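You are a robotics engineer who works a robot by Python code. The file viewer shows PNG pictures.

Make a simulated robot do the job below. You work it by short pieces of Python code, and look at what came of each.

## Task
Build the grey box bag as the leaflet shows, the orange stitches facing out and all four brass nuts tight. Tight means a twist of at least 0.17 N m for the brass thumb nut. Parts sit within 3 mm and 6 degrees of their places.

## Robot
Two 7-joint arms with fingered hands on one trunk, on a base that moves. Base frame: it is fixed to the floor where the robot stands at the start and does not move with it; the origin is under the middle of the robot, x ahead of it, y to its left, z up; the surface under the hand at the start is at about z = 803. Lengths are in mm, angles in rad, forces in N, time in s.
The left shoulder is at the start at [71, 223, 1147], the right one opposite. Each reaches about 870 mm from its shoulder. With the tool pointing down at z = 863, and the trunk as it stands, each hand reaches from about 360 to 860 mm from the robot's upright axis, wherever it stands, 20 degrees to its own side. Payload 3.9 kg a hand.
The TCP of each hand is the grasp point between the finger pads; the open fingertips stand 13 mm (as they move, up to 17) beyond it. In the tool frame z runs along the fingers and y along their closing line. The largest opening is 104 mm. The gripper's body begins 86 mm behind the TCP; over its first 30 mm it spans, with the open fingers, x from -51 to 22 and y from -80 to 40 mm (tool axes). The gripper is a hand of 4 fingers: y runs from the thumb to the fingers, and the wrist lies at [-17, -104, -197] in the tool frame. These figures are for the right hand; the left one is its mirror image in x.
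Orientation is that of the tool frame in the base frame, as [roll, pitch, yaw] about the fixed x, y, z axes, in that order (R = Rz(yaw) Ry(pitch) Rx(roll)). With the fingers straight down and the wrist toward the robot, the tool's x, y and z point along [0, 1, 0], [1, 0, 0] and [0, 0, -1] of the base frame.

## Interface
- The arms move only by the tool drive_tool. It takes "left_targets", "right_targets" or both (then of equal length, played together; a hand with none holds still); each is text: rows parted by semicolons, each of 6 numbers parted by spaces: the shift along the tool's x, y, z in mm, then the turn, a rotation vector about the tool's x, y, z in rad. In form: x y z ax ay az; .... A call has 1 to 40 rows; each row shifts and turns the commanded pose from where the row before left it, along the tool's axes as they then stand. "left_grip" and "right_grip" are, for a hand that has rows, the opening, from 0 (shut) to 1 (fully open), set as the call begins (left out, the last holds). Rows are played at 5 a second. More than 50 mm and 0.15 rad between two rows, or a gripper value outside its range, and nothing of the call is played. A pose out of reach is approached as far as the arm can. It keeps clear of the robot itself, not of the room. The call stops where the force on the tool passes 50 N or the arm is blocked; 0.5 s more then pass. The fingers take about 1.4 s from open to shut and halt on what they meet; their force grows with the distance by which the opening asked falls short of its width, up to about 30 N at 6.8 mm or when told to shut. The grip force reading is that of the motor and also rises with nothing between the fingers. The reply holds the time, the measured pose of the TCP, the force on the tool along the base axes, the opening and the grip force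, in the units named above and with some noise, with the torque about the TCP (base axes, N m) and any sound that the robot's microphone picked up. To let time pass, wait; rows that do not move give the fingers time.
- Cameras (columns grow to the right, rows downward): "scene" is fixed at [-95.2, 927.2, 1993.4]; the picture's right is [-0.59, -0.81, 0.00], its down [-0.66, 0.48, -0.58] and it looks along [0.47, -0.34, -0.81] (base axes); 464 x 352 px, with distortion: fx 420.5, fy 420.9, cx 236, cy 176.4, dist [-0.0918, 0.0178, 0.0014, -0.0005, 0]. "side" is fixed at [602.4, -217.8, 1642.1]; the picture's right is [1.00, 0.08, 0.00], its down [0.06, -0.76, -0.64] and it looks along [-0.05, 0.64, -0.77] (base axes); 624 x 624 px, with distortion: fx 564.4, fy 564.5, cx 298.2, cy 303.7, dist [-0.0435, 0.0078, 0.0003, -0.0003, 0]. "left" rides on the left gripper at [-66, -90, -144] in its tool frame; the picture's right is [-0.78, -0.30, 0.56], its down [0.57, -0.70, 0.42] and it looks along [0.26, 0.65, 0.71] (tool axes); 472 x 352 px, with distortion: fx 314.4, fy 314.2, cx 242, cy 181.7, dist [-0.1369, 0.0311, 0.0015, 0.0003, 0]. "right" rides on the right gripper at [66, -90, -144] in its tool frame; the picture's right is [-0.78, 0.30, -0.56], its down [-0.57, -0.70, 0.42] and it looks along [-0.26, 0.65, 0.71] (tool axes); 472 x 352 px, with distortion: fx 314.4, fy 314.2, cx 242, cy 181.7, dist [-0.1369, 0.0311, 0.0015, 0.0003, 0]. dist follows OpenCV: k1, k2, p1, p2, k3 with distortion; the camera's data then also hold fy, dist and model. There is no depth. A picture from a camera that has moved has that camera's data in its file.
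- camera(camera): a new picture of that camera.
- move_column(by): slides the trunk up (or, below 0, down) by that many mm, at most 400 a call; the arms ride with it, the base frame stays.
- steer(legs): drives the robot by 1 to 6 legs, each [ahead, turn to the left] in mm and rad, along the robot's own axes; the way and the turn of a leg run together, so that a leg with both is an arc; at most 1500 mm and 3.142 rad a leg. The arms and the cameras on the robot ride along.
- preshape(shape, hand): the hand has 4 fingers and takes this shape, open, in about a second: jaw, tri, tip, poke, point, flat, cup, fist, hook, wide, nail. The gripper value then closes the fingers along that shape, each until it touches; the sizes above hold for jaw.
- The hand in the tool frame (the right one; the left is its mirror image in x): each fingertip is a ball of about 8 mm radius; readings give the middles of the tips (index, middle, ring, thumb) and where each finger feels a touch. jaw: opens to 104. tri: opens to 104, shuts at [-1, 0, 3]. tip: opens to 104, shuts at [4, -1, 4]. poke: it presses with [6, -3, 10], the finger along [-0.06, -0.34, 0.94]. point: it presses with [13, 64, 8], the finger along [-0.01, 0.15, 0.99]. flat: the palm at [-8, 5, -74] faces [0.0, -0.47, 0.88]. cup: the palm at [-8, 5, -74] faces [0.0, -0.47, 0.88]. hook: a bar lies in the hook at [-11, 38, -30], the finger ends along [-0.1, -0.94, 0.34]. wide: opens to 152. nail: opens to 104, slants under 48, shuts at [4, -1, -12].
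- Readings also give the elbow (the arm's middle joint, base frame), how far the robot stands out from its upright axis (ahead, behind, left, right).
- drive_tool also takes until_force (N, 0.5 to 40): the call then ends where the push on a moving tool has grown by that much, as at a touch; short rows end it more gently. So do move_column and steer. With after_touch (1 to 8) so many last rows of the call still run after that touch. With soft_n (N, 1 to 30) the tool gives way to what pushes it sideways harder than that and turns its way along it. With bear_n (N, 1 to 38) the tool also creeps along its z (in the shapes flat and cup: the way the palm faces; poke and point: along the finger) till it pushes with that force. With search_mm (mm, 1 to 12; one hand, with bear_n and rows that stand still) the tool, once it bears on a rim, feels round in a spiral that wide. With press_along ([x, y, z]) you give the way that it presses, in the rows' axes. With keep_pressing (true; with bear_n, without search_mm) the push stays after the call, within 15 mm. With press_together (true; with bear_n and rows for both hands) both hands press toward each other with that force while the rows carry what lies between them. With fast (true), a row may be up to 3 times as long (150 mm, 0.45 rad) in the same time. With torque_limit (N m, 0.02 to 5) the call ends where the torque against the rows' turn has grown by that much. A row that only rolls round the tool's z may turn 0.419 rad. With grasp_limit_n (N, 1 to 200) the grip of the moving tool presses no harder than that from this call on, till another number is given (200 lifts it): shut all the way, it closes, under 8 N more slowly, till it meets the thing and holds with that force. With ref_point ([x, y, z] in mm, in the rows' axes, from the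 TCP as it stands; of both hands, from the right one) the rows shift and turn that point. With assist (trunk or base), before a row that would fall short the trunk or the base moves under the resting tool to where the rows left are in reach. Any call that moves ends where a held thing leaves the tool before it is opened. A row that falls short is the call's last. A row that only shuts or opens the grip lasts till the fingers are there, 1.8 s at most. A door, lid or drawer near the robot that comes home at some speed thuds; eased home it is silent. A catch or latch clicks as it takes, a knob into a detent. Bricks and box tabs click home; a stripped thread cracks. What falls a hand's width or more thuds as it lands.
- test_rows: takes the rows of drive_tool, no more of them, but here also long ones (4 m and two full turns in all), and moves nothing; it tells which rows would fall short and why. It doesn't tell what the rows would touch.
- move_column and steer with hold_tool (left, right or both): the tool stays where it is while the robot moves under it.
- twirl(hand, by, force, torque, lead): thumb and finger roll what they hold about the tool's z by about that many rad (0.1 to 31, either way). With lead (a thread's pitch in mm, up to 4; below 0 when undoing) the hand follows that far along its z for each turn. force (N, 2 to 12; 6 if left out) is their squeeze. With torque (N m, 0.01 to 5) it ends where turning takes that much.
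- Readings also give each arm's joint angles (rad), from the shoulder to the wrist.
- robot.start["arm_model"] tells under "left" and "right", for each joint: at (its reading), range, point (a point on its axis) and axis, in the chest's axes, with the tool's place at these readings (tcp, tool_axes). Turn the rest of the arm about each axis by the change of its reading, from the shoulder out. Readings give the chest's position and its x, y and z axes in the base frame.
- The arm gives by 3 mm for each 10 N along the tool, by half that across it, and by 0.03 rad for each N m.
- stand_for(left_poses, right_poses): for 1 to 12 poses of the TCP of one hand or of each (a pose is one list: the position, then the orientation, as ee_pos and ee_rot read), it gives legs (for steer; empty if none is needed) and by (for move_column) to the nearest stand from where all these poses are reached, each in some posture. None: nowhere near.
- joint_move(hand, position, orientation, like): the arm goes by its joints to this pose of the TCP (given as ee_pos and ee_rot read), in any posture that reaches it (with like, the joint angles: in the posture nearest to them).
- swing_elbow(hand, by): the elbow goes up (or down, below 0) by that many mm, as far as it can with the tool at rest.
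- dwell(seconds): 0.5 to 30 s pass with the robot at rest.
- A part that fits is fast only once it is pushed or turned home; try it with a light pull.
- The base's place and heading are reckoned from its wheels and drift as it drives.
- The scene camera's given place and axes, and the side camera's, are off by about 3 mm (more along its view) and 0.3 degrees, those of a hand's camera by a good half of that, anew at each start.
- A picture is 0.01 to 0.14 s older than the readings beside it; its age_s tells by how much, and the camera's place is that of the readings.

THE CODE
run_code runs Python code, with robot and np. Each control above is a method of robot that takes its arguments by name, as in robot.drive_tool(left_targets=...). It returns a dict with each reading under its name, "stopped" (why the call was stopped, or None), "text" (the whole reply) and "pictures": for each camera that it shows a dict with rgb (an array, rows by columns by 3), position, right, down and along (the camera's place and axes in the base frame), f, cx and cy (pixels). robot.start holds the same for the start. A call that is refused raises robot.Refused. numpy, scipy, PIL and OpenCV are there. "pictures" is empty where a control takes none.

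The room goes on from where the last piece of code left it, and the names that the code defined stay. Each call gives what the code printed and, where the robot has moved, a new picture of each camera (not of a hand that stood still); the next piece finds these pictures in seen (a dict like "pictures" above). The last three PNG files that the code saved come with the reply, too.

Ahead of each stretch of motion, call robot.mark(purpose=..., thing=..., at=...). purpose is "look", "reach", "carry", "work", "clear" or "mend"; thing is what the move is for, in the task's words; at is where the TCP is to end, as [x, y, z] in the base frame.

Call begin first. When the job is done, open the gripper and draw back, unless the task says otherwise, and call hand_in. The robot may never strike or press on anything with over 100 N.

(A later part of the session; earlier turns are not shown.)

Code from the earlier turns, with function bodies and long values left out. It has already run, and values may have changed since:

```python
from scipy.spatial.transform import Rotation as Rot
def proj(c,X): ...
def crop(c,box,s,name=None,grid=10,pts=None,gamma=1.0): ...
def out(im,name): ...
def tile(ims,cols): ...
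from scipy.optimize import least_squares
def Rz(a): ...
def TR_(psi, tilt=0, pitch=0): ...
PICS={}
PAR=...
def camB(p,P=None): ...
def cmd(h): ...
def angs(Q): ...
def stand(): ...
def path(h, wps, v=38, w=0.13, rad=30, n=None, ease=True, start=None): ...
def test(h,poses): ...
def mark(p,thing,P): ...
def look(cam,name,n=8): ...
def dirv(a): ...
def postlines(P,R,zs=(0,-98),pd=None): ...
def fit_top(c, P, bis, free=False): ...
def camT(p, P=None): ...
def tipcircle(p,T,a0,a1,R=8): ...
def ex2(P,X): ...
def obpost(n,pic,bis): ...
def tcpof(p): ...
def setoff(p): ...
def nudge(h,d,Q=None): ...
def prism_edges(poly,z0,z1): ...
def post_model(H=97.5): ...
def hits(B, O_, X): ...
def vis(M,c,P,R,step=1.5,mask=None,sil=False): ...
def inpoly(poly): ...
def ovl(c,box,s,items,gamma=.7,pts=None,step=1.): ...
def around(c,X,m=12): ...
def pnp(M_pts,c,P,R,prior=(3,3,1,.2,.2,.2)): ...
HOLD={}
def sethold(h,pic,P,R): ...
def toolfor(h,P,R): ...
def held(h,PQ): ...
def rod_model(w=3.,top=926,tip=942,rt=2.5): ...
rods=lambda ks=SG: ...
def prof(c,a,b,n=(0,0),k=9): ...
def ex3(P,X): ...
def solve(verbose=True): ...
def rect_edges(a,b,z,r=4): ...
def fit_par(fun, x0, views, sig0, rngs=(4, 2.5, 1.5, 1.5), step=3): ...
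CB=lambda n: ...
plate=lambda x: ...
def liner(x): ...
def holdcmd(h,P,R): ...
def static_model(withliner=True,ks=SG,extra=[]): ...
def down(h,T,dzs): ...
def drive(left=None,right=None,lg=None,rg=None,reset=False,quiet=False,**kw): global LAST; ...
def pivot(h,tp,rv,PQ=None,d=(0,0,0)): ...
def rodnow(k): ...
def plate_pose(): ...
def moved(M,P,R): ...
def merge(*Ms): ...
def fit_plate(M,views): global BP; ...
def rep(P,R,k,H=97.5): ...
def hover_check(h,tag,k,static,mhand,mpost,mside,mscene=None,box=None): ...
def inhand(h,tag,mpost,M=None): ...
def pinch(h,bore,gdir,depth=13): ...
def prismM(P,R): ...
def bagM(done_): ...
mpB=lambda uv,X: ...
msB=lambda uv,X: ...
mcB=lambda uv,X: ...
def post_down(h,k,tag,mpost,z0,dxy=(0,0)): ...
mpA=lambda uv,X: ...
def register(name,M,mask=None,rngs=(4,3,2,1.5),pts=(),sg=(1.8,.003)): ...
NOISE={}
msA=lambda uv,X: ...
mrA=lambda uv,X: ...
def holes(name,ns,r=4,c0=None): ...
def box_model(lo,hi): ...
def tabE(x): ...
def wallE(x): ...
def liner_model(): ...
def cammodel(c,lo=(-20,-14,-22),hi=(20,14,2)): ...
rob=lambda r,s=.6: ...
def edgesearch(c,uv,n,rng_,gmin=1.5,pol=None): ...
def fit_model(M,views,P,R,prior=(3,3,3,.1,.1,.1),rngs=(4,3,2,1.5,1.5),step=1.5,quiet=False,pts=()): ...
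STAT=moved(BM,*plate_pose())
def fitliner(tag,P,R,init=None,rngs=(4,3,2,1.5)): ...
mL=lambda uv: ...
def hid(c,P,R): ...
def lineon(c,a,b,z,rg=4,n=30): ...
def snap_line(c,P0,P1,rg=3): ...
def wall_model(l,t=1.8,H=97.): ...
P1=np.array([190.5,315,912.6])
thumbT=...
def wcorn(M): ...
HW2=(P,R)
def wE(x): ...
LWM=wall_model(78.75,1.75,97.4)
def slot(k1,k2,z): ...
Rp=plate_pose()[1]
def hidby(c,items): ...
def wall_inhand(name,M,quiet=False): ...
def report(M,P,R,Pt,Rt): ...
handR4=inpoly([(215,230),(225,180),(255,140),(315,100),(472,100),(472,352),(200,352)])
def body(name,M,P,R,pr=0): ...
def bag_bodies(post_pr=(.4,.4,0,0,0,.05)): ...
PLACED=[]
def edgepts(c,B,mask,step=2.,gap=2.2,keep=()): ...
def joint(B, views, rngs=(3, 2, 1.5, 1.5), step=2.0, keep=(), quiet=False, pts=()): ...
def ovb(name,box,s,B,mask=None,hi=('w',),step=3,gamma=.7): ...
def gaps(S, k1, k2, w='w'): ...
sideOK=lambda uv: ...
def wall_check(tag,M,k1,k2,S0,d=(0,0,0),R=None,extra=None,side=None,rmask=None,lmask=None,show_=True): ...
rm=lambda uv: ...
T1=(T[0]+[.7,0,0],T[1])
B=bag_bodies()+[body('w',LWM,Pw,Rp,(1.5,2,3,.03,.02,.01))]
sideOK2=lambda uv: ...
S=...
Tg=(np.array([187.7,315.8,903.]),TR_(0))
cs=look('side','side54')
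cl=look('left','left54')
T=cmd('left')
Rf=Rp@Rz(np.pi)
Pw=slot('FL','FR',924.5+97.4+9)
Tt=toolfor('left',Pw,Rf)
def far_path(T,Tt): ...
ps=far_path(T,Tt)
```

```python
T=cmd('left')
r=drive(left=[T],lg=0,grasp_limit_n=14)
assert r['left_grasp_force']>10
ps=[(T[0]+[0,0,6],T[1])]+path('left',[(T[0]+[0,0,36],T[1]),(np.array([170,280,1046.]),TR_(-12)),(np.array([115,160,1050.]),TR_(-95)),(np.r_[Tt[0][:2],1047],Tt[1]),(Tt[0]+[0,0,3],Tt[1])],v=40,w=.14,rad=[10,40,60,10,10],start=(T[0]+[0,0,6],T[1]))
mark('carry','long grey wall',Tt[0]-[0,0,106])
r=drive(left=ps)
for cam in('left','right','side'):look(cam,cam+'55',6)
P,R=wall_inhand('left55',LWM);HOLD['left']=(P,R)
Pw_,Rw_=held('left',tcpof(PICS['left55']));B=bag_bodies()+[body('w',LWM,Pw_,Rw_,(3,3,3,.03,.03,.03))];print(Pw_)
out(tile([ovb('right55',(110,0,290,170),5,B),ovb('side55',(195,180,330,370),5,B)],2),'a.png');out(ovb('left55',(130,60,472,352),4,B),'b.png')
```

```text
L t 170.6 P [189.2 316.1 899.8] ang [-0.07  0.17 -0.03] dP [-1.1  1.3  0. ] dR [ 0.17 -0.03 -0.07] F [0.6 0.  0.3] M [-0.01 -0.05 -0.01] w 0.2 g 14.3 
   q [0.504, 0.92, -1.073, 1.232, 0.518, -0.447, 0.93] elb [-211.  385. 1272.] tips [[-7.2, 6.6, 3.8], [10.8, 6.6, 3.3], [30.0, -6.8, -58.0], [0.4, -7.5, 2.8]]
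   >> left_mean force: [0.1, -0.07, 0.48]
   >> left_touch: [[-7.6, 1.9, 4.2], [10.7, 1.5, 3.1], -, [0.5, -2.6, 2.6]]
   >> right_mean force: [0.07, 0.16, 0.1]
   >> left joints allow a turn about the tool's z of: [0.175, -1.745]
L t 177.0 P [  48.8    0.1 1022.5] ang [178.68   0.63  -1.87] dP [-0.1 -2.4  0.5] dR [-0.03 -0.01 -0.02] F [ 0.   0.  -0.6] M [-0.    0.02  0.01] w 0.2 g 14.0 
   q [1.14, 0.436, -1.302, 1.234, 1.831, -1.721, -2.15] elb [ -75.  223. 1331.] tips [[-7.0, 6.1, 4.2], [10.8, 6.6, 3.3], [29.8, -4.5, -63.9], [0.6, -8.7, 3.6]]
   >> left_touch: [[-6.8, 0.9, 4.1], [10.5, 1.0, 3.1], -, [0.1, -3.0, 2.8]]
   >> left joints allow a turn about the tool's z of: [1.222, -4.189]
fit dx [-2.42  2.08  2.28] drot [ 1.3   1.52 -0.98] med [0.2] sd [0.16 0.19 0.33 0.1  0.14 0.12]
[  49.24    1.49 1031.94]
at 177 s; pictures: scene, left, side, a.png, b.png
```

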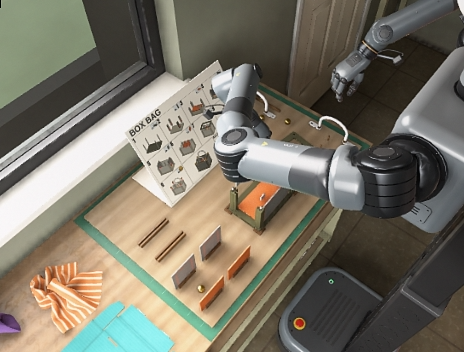

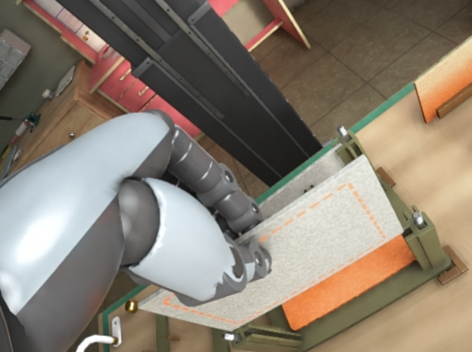

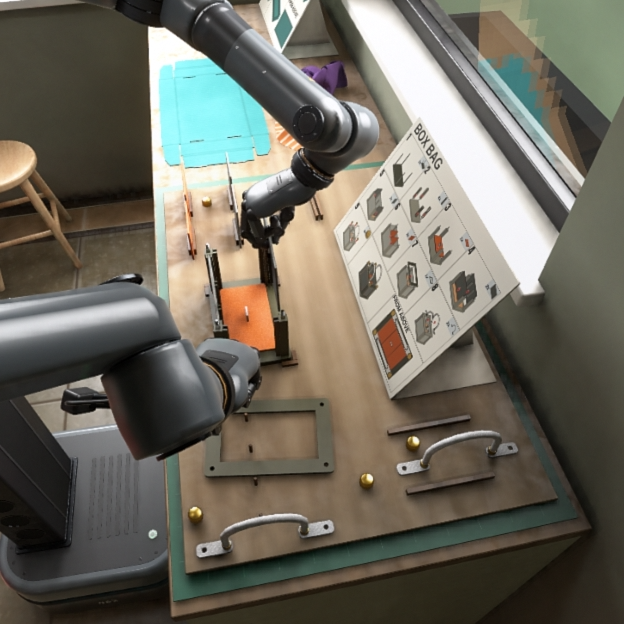

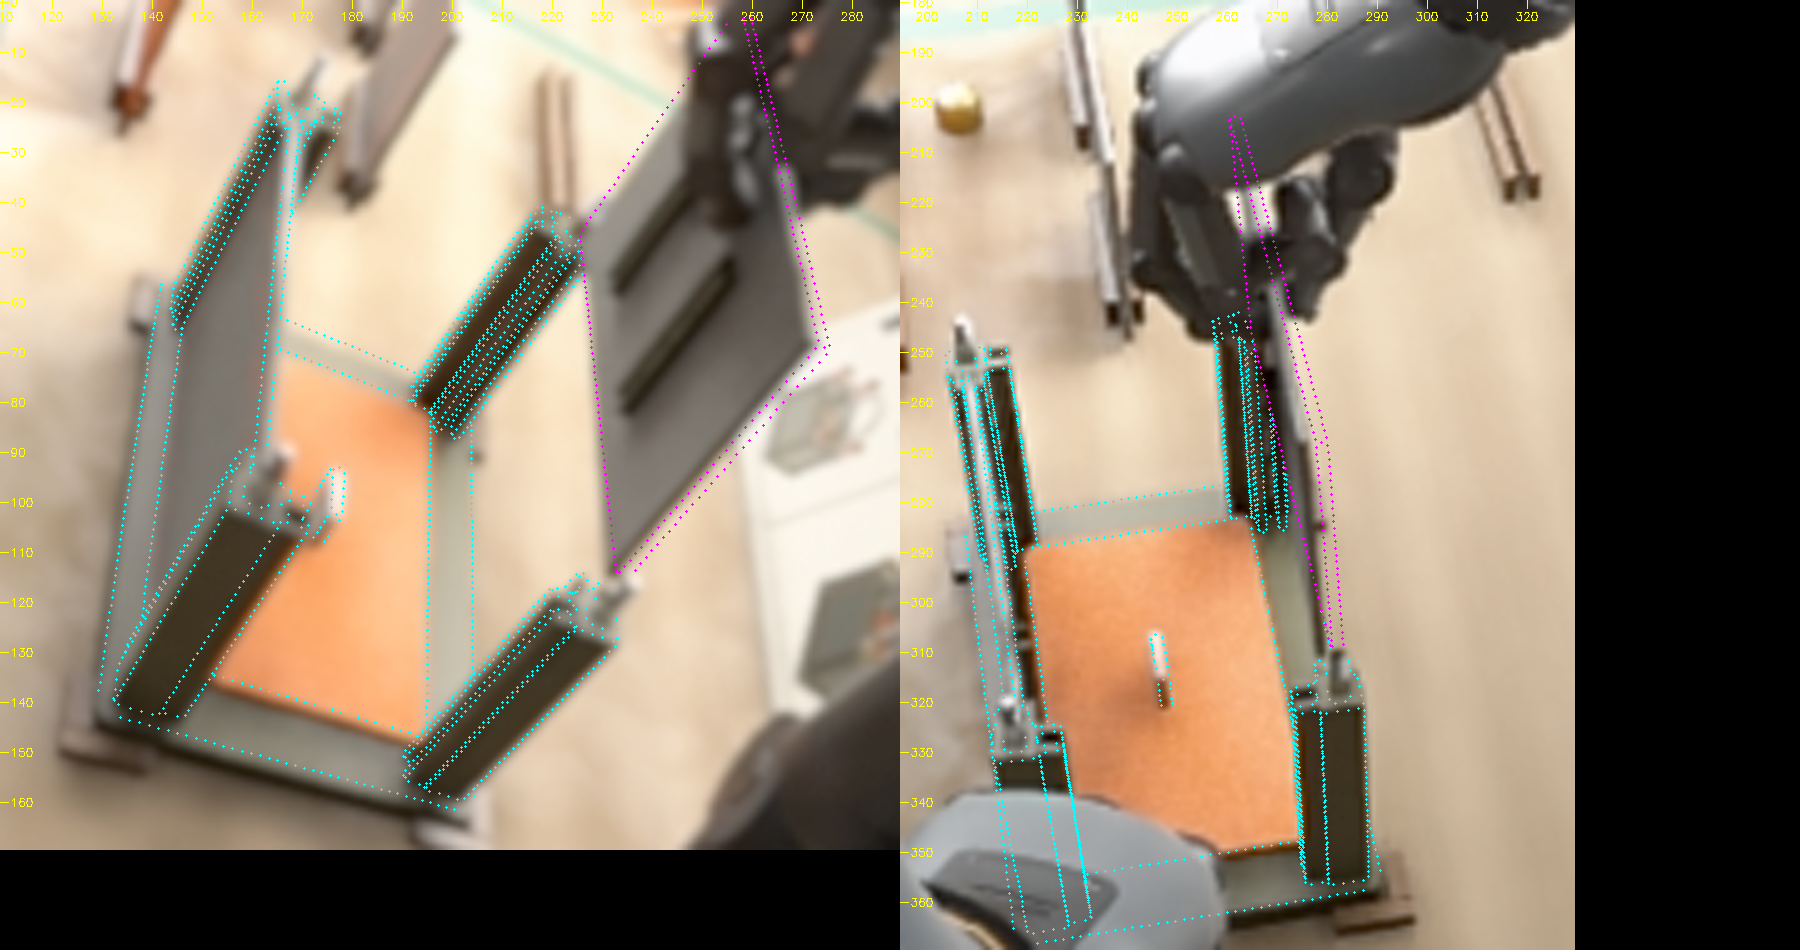

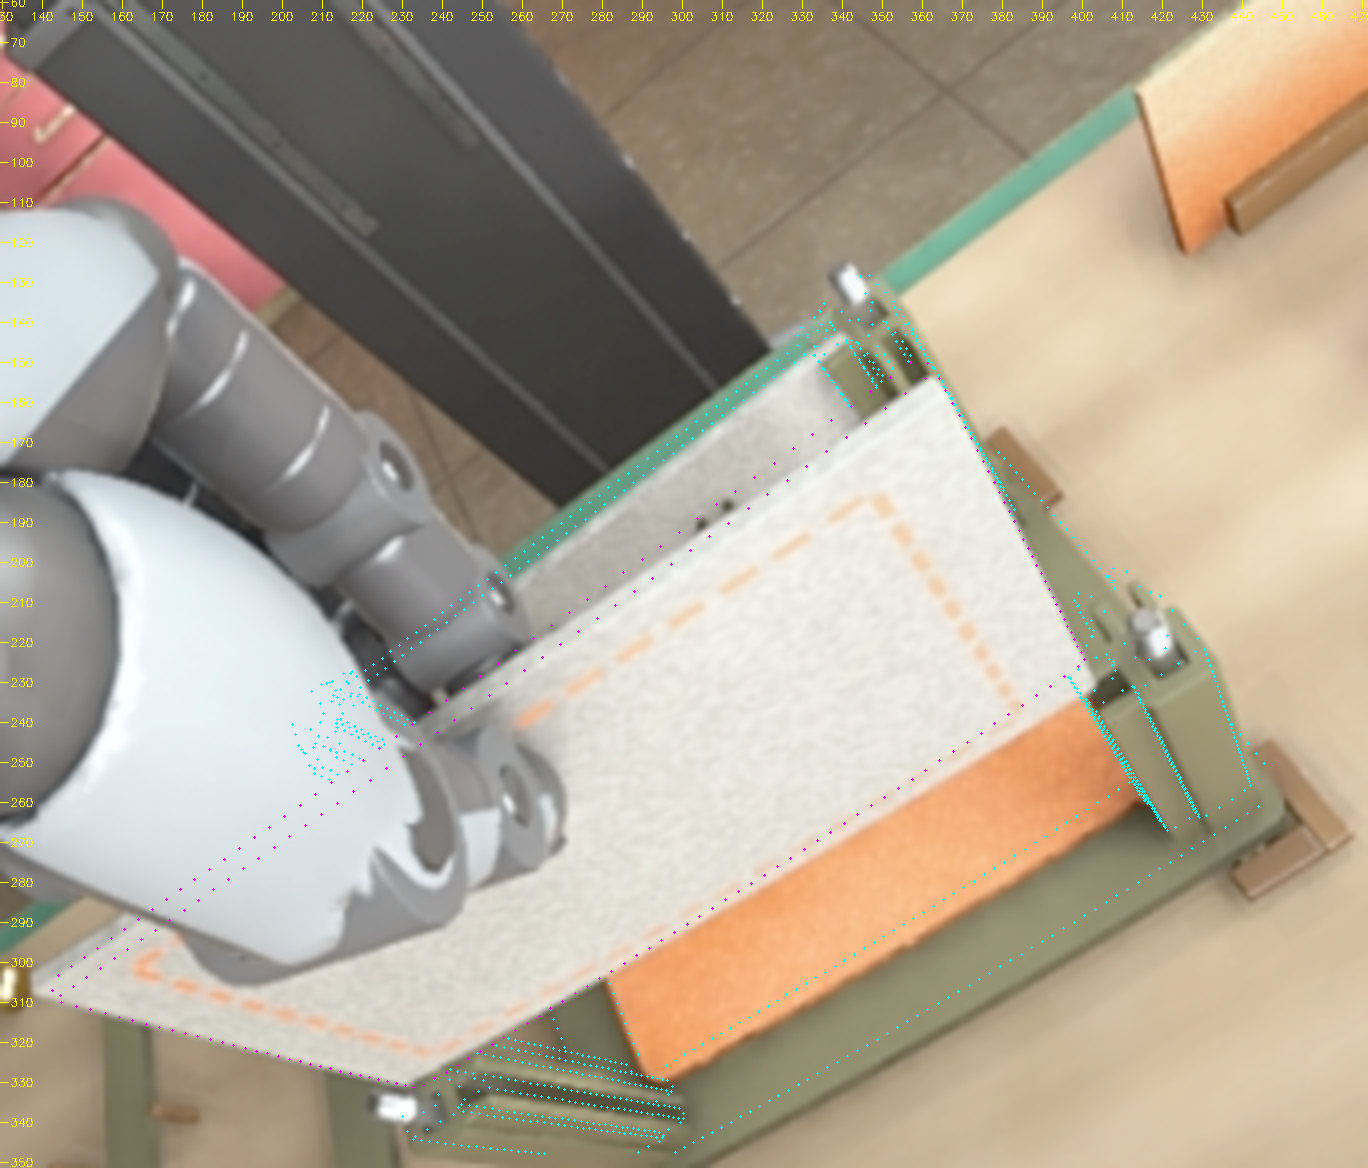

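```python
c=camT(PICS['left55'])
pts=[(c,(-1.75,-78.75,0),np.array([364,157.])),(c,(-1.75,-78.75,-97.4),np.array([403,232.])),(c,(-1.75,78.75,-97.4),np.array([230,330.5])),(c,(-1.75,78.75,0),np.array([138.5,308]))]
P,R=pnp(pts,c,*HW2,prior=(2,2,2,.1,.1,.1))
P,R=fit_model(LWM,[(c,lambda uv,X:~thumbT(uv)&~((X[:,0]<0)&(X[:,2]>-.1)),False,1)],P,R,prior=(2,2,2,.1,.1,.1),rngs=(2,1.5,1.5));HOLD['left']=(P,R)
print(P,np.degrees(Rot.from_matrix(TR_(0)@R).as_rotvec()))
rt=lambda k:np.r_[rodnow(k),944.7]
cl=register('left55',STAT,None,rngs=(),pts=[(rt('FL'),np.array([416,214.5])),(rt('FR'),np.array([225,335.5])),(rt('NL'),np.array([340,127.5]))],sg=(3,.005)) if False else None
p=PICS['left55'];key='n:left55'
PT=[(rt('FL'),np.array([416,214.5])),(rt('FR'),np.array([225,335.5])),(rt('NL'),np.array([340,127.5]))]
def regpts(name,PT,sg=(3,.005)):
    f=lambda x:np.r_[np.concatenate([(proj(camB(PICS[name],{**PAR,'n:'+name:x}),X)-uv)*2 for X,uv in PT]),x[:3]/sg[0],x[3:]/sg[1]]
    s=least_squares(f,np.zeros(6),x_scale=[1,1,1,.003,.003,.003]);PAR['n:'+name]=NOISE['n:'+name]=s.x;print('regpts',s.x*[1,1,1,57,57,57],s.fun[:-6]/2)
regpts('left55',PT)
Pw_,Rw_=held('left',tcpof(PICS['left55']));B=bag_bodies()+[body('w',LWM,Pw_,Rw_,(3,3,3,.03,.03,.03))];print(Pw_)
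handS=lambda uv:~inpoly([(238,180),(330,180),(300,230),(280,246),(255,250),(238,235)])(uv)&~inpoly([(190,340),(225,335),(262,348),(262,420),(190,420)])(uv)
rmF=lambda uv:~handR4(uv)&~inpoly([(245,0),(300,0),(300,45),(245,48)])(uv)
S=joint(B,[('left55',lambda uv:~thumbT(uv),1,(4,.006)),('right55',rmF,.8,(2,.005)),('side55',handS,1.2,(.3,.0003))],keep=('w',),rngs=(2.5,2,1.5,1.5));g=gaps(S,'FL','FR')
out(tile([ovb('right55',(110,0,290,170),5,S),ovb('side55',(195,180,330,370),5,S)],2),'a.png');out(ovb('left55',(130,100,472,352),5,S),'b.png')
```

```text
fit dx [-0.76 -1.02 -0.5 ] drot [-0.44  0.12  0.11] med [0.07] sd [0.14 0.17 0.29 0.08 0.13 0.09]
[ -0.43  -2.61 -12.71] [0.96 3.28 0.05]
regpts [-3.58 -1.03  2.08 -0.12  0.07  0.04] [ 0.19 -0.17 -0.13 -0.1  -0.15  0.25]
[  47.79    0.24 1037.22]
   FL [-0.06  0.46  0.    0.    0.   -1.44]
   FR [-0.09  0.62  0.    0.    0.   -0.14]
   NL [0.21 0.26 0.   0.   0.   0.6 ]
   NR [-0.17  0.32  0.    0.    0.   -3.58]
   w [-1.05  0.11 -2.22  0.09 -0.12  0.03]
   left55 [-4.97 -1.57  0.14  0.06 -0.01  0.13] med 0.29 [('w', 249, 0.11)]
   right55 [2.01 0.37 1.63 0.06 0.2  0.23] med 0.43 [('w', 233, 0.28)]
   side55 [-0.05  0.02 -0.01 -0.    0.    0.  ] med 0.29 [('w', 196, 0.22)]
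   FL corner minus groove middle (u,v,z) [-0.11 -4.32 11.08]  end gap 6.22
   FR corner minus groove middle (u,v,z) [-4.16 -4.36 15.26]  end gap -2.45
   wall rot [  1.56   1.46 178.85]
at 177 s; pictures: a.png, b.png
```

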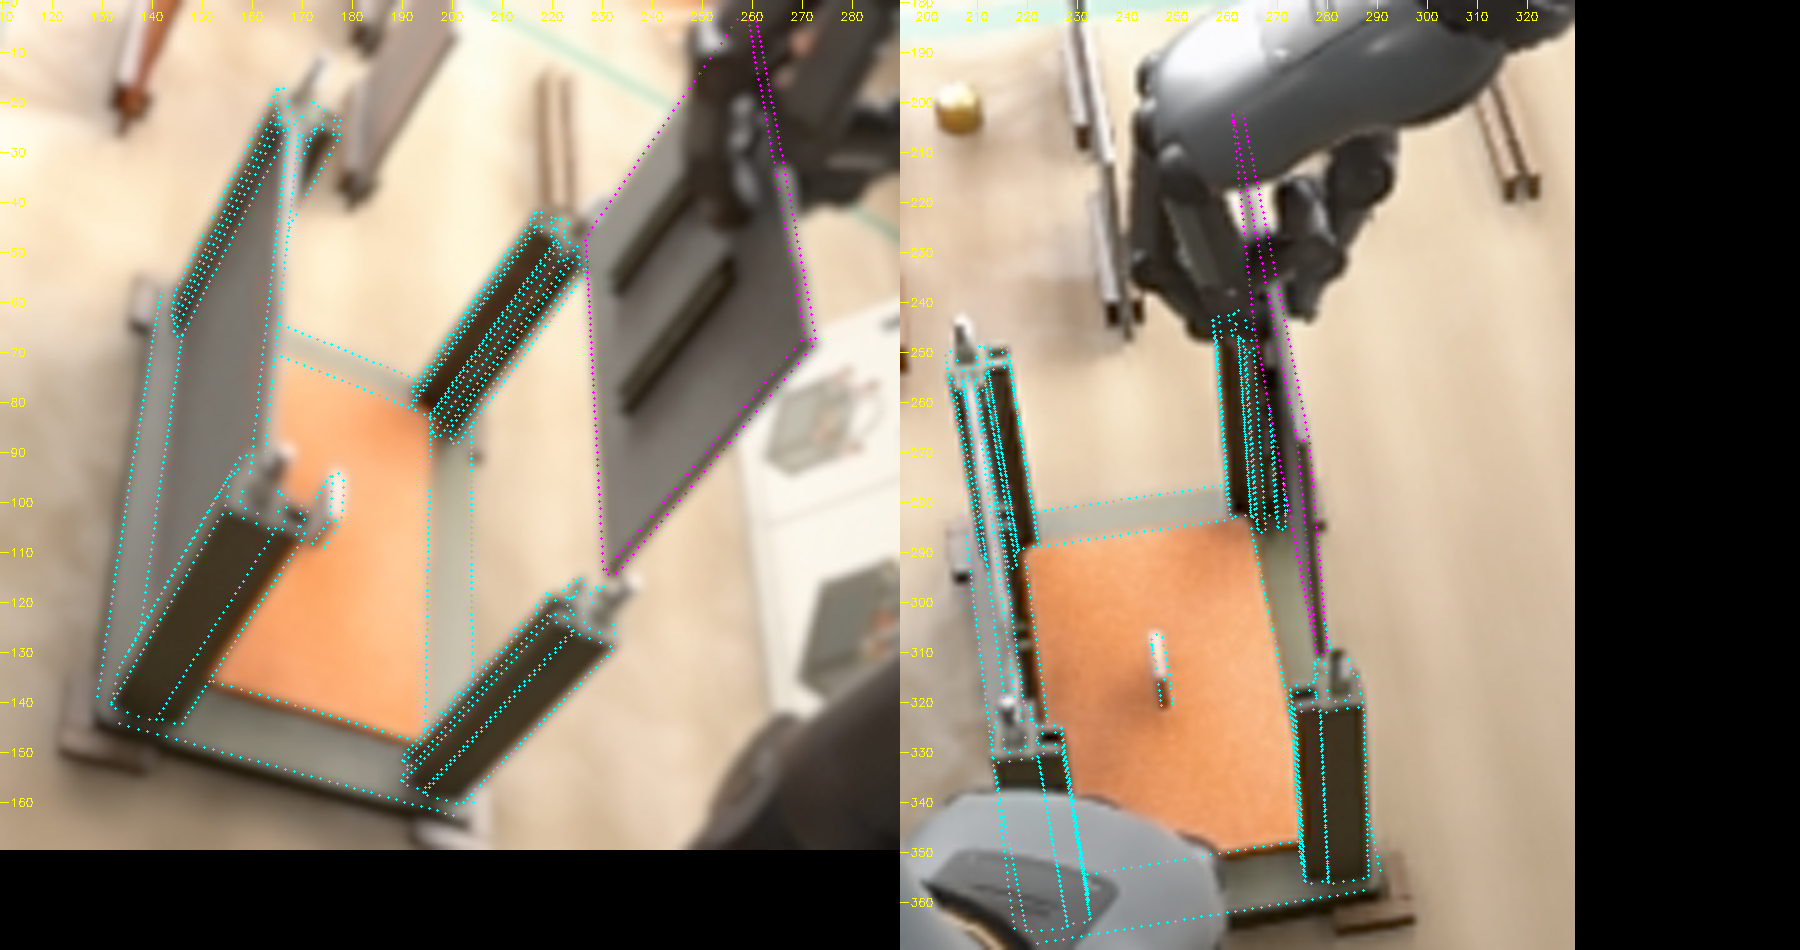

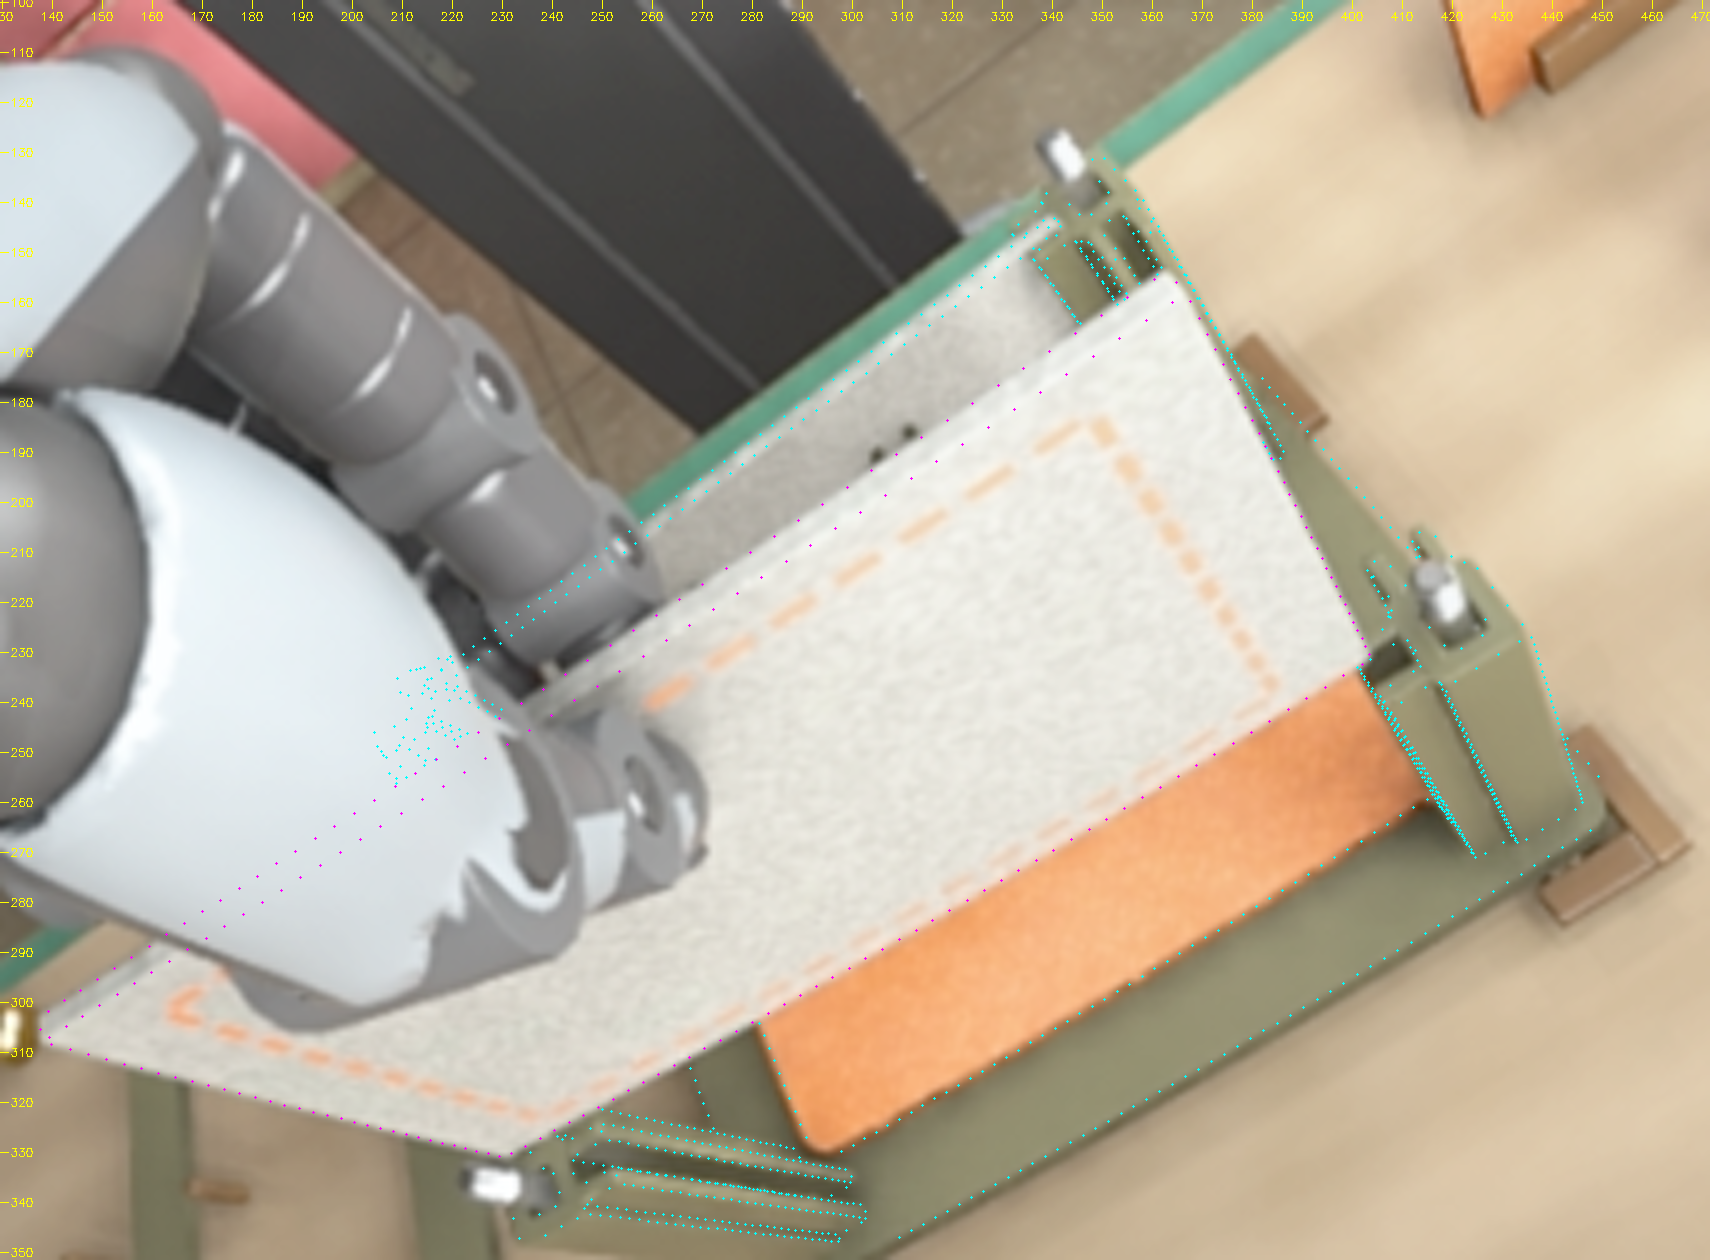

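```python
def groove(S,k,toward):
    p=S[k];d=toward-p['P'];a=max([p['R'][:,0],p['R'][:,1]],key=lambda a:a@np.r_[d[:2],0]);return p['P']+a*11
def align_to(h,b,g1,g2,dz,gain=1.):
    lo,hi=b['M']['B'][0];y=(g1-g2);y[2]=0;y/=np.linalg.norm(y);y*=np.sign(y@b['R'][:,1]);Rt=np.c_[np.cross(y,[0,0,1]),y,[0,0,1]]
    bot=b['P']+b['R']@[0,0,lo[2]];tg=(g1+g2)/2+[0,0,dz];rv=np.degrees(Rot.from_matrix(Rt@b['R'].T).as_rotvec())
    print('shift',tg-bot,'turn',rv);d=(tg-bot)*[gain,gain,1]
    return pivot(h,HOLD[h][0]+HOLD[h][1]@[0,0,lo[2]],rv*gain,None,d)
def align(S,k1,k2,dz,gain=1.):b=S['w'];return align_to('left',b,groove(S,k1,b['P']),groove(S,k2,b['P']),dz,gain)
def wall_inhand(name,M,quiet=False,rngs=(2.5,2,1.5,1.5)):
    c=camT(PICS[name]);return fit_model(M,[(c,lambda uv,X:~thumbT(uv),True,1)],*HOLD['left'],prior=(1,1,1,.03,.03,.03),rngs=rngs,quiet=quiet)
def wall_check(tag,M,k1,k2,side=None,rmask=None,lmask=None,prev=None,boxr=(110,0,290,170),boxs=(195,180,330,370),lsd=(3,.005)):
    for cam in('left','right','side'):look(cam,cam+tag,6)
    if prev:
        for cam in('left','right'):PAR['n:'+cam+tag]=PAR['n:'+cam+prev].copy()
    P,Rr=wall_inhand('left'+tag,M,True);print('in hand change',P-HOLD['left'][0],np.degrees(Rot.from_matrix(Rr@HOLD['left'][1].T).as_rotvec()));HOLD['left']=(P,Rr)
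    Pw,Rw=held('left',tcpof(PICS['left'+tag]))
    B=bag_bodies()+[body('w',M,Pw,Rw,(3,3,3,.03,.03,.03))]
    V=[('left'+tag,lmask or(lambda uv:~thumbT(uv)),1,lsd)]
    if rmask:V+=[('right'+tag,rmask,.8,(2,.005))]
    if side:V+=[('side'+tag,side,1.2,(.3,.0003))]
    S=joint(B,V,keep=('w',))
    g=gaps(S,k1,k2) if k1 else None
    out(tile([ovb('right'+tag,boxr,5,S),ovb('side'+tag,boxs,5,S)],2),'a.png');out(ovb('left'+tag,(130,100,472,352),4,S),'b.png')
    return S,g
T1=align(S,'FL','FR',4.5)
r=drive(left=path('left',[T1],v=6,n=3))
S,g=wall_check('56',LWM,'FL','FR',side=handS,rmask=rmF,prev='55')
```

```text
shift [ 2.14  4.34 -8.67] turn [1.57 1.44 1.49]
L t 178.0 P [  51.6    3.8 1012.8] ang [-179.71   -0.8    -3.13] dP [-1.5 -0.6 -0.6] dR [-0.15 -0.21  0.03] F [ 0.1 -0.4 -0.2] M [-0.01 -0.02  0.01] w 0.2 g 14.0 
   q [1.138, 0.396, -1.306, 1.145, 1.831, -1.738, -2.162] elb [ -74.  205. 1324.] tips [[-7.0, 6.1, 4.2], [10.8, 6.6, 3.3], [29.8, -4.5, -63.9], [0.6, -8.7, 3.6]]
   >> left_touch: [[-6.5, 0.9, 3.7], [10.8, 1.2, 2.9], -, [-0.3, -2.8, 2.3]]
   >> left joints allow a turn about the tool's z of: [1.222, -4.189]
in hand change [-0.06 -0.09 -0.08] [ 0.    0.13 -0.05]
   FL [-0.06  0.03  0.    0.    0.   -4.41]
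   FR [-0.14  0.69  0.    0.    0.    0.71]
   NL [-0.03  0.22  0.    0.    0.    2.59]
   NR [-0.15  0.31  0.    0.    0.   -2.81]
   w [-1.94 -0.72 -0.98 -0.03  0.03 -0.14]
   left56 [-6.48 -2.86 -0.94  0.06  0.01  0.05] med 0.28 [('w', 250, 0.13)]
   right56 [1.68 0.19 1.97 0.04 0.14 0.24] med 0.48 [('w', 253, 0.37)]
   side56 [-0.04  0.02 -0.01  0.    0.    0.  ] med 0.29 [('w', 202, 0.2)]
   FL corner minus groove middle (u,v,z) [0.52 1.7  4.05]  end gap 0.17
   FR corner minus groove middle (u,v,z) [0.64 1.11 4.84]  end gap 3.00
   wall rot [   0.3    0.2 -179.5]
at 178 s; pictures: scene, left, side, a.png, b.png
```

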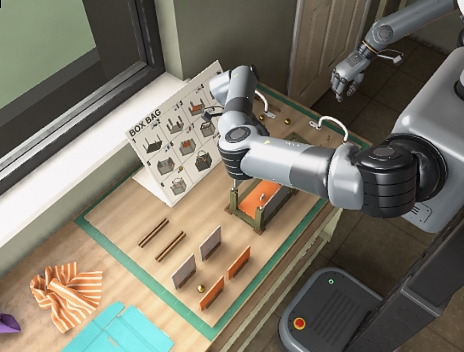

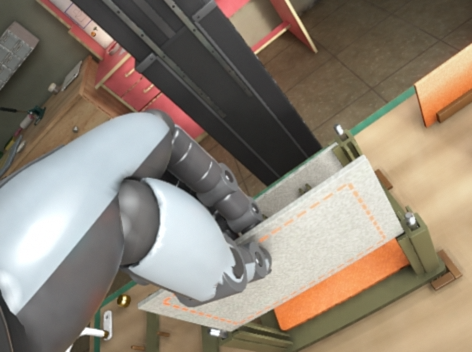

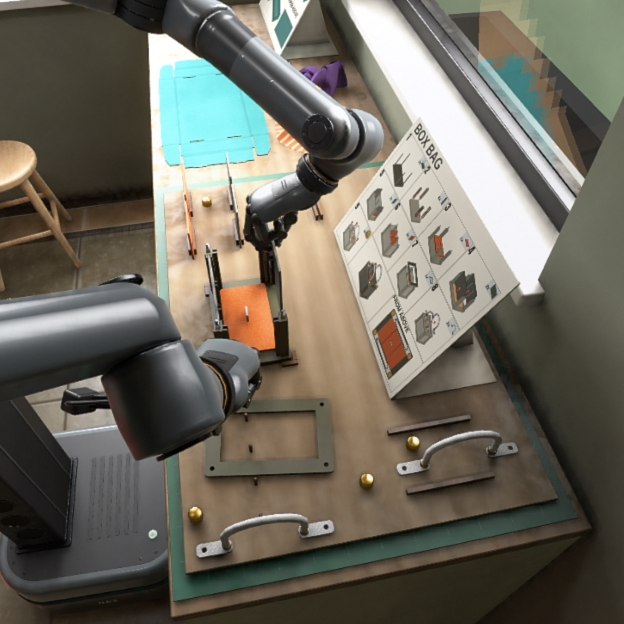

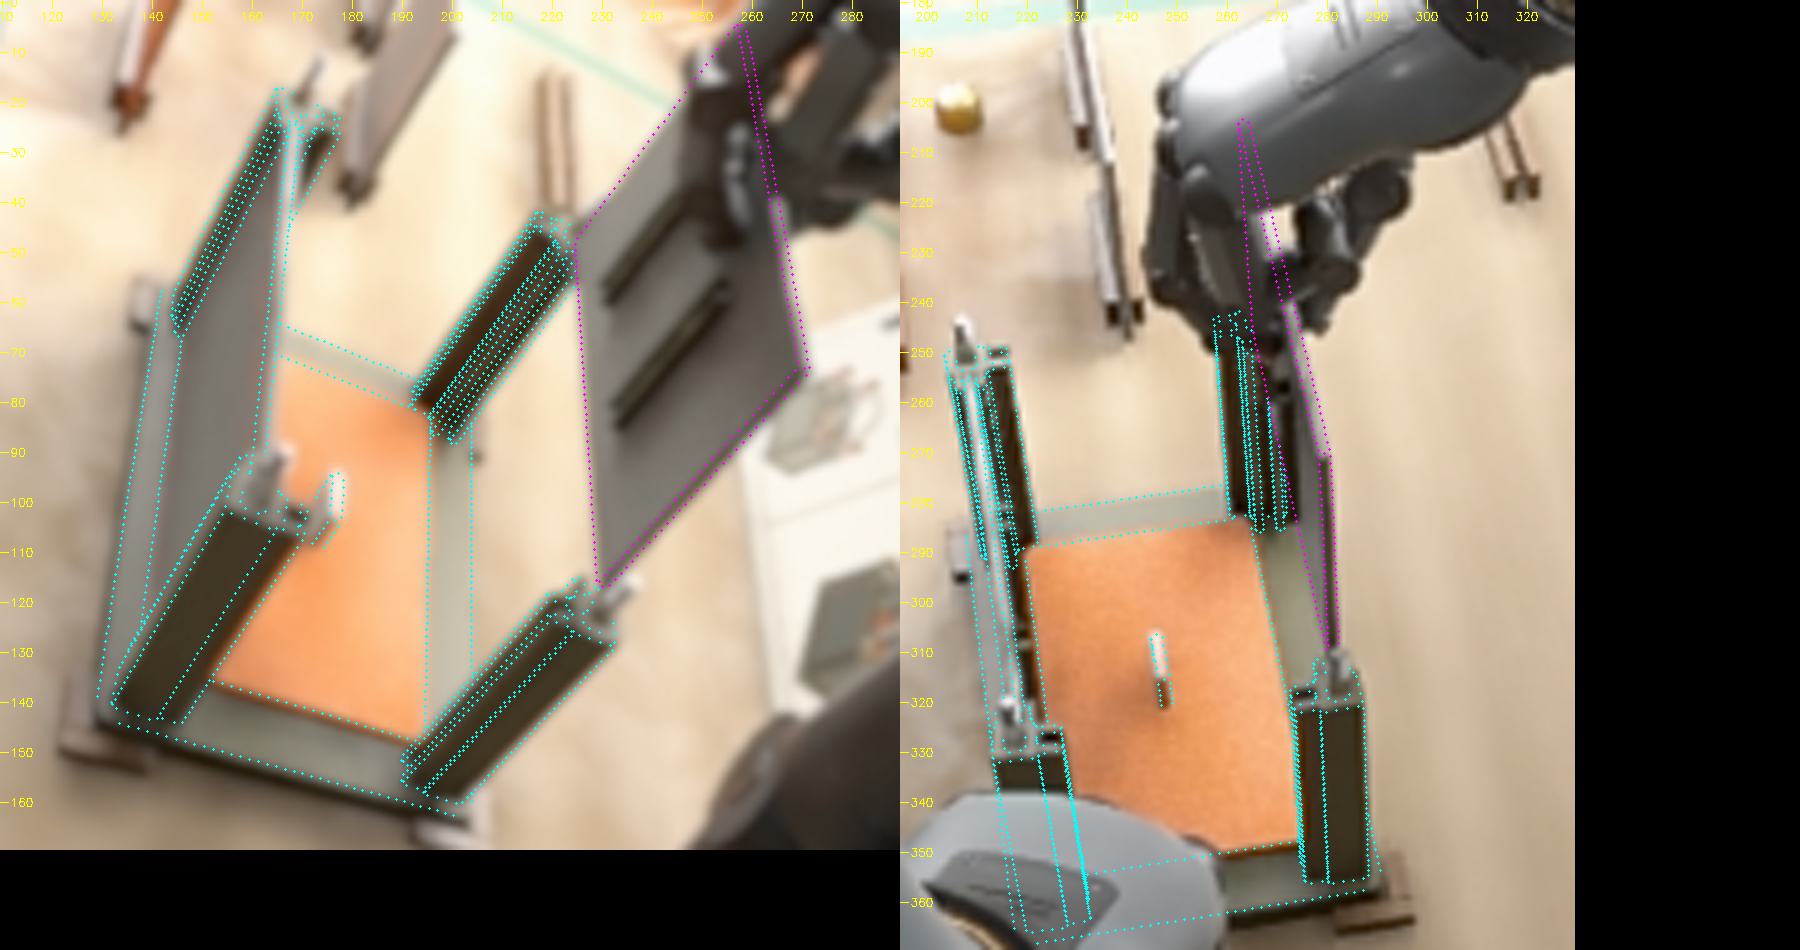

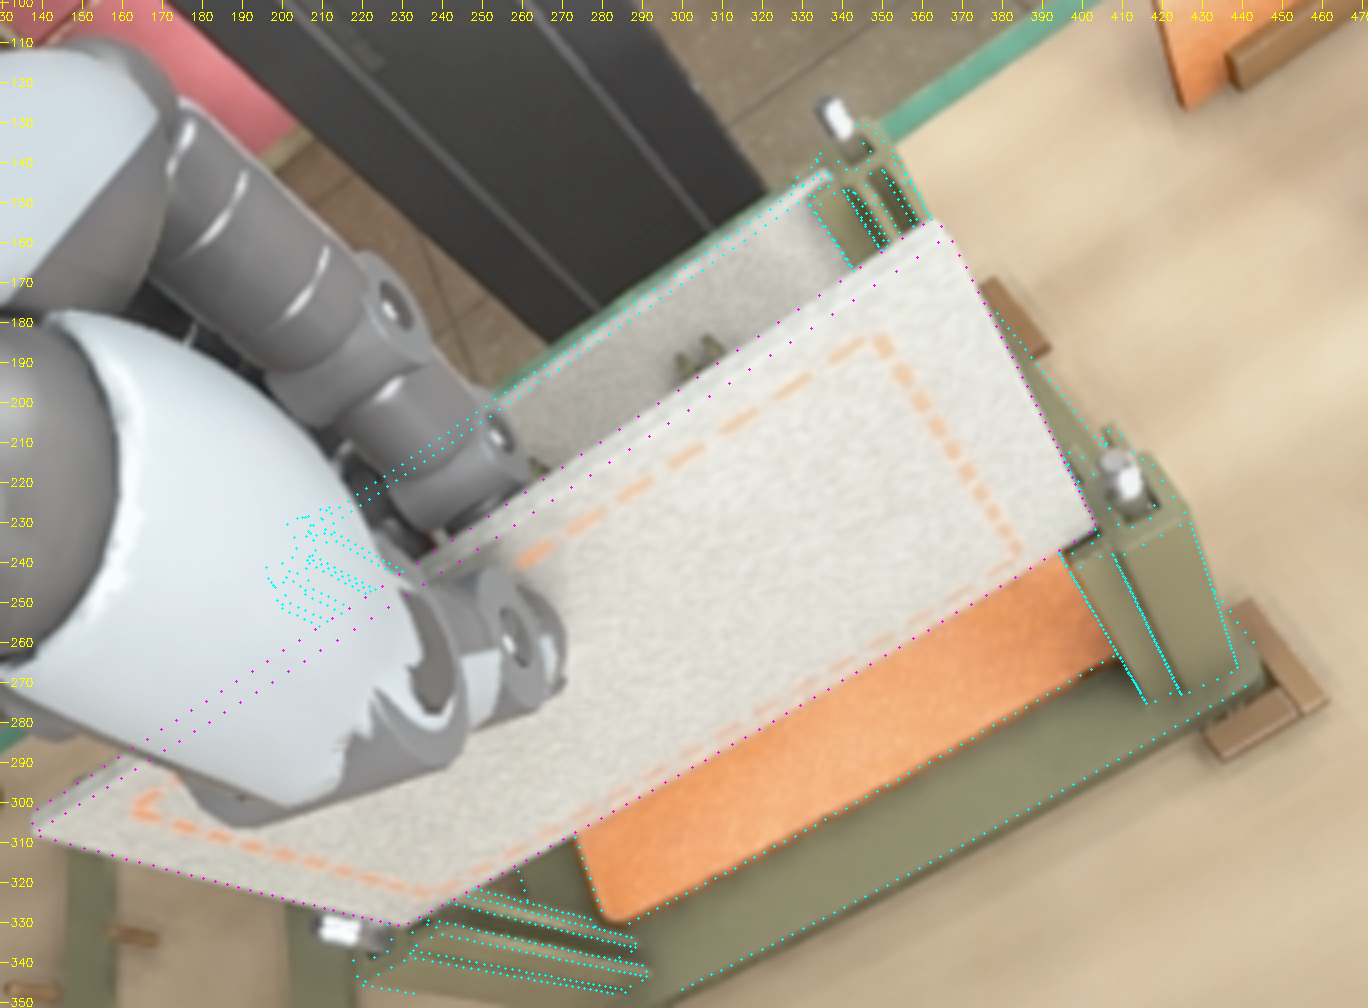

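```python
T1=align(S,'FL','FR',4.0,gain=.9)
r=drive(left=down('left',T1,[.5,2,3.5,5,6.5,8.5,11]),until_force=2)
S,g=wall_check('57',LWM,'FL','FR',side=handS,rmask=rmF,prev='56')
```

```text
shift [-0.58 -1.4  -0.45] turn [ 0.3   0.2  -0.04]
L t 179.9 P [  54.1    0.6 1002.3] ang [-179.51   -1.21   -3.41] dP [ 1.3 -2.2  0.3] dR [-0.02 -0.1   0.25] F [ 0.5  1.1 -1. ] M [ 0.01 -0.   -0.03] w 0.2 g 13.6 
   q [1.131, 0.354, -1.312, 1.08, 1.815, -1.738, -2.187] elb [ -76.  198. 1323.] tips [[-7.0, 6.1, 4.2], [10.8, 6.6, 3.3], [29.8, -4.5, -63.9], [0.6, -8.7, 3.6]]
   >> left_touch: [[-6.6, 0.4, 3.6], [10.6, 0.8, 2.8], -, [0.4, -2.3, 3.4]]
   >> left joints allow a turn about the tool's z of: [1.047, -4.189]
in hand change [-0.03  0.   -0.12] [ 0.03 -0.01 -0.02]
   FL [-0.11  0.63  0.    0.    0.   -0.94]
   FR [-0.1   0.55  0.    0.    0.    0.48]
   NL [-0.02  0.01  0.    0.    0.    1.9 ]
   NR [-0.13  0.31  0.    0.    0.   -3.06]
   w [ 0.72  0.12  0.85  0.02  0.17 -0.25]
   left57 [-5.51 -2.59 -0.62  0.03  0.15 -0.05] med 0.35 [('w', 240, 0.15)]
   right57 [2.18 0.22 1.78 0.05 0.22 0.25] med 0.45 [('w', 243, 0.37)]
   side57 [-0.07  0.02 -0.02  0.    0.    0.  ] med 0.31 [('w', 198, 0.24)]
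   FL corner minus groove middle (u,v,z) [ 0.04 -0.63 -6.59]  end gap 2.53
   FR corner minus groove middle (u,v,z) [ 0.56 -0.51 -7.04]  end gap 1.38
   wall rot [  -0.17   -0.17 -179.55]
at 180 s; pictures: scene, left, side, a.png, b.png
```

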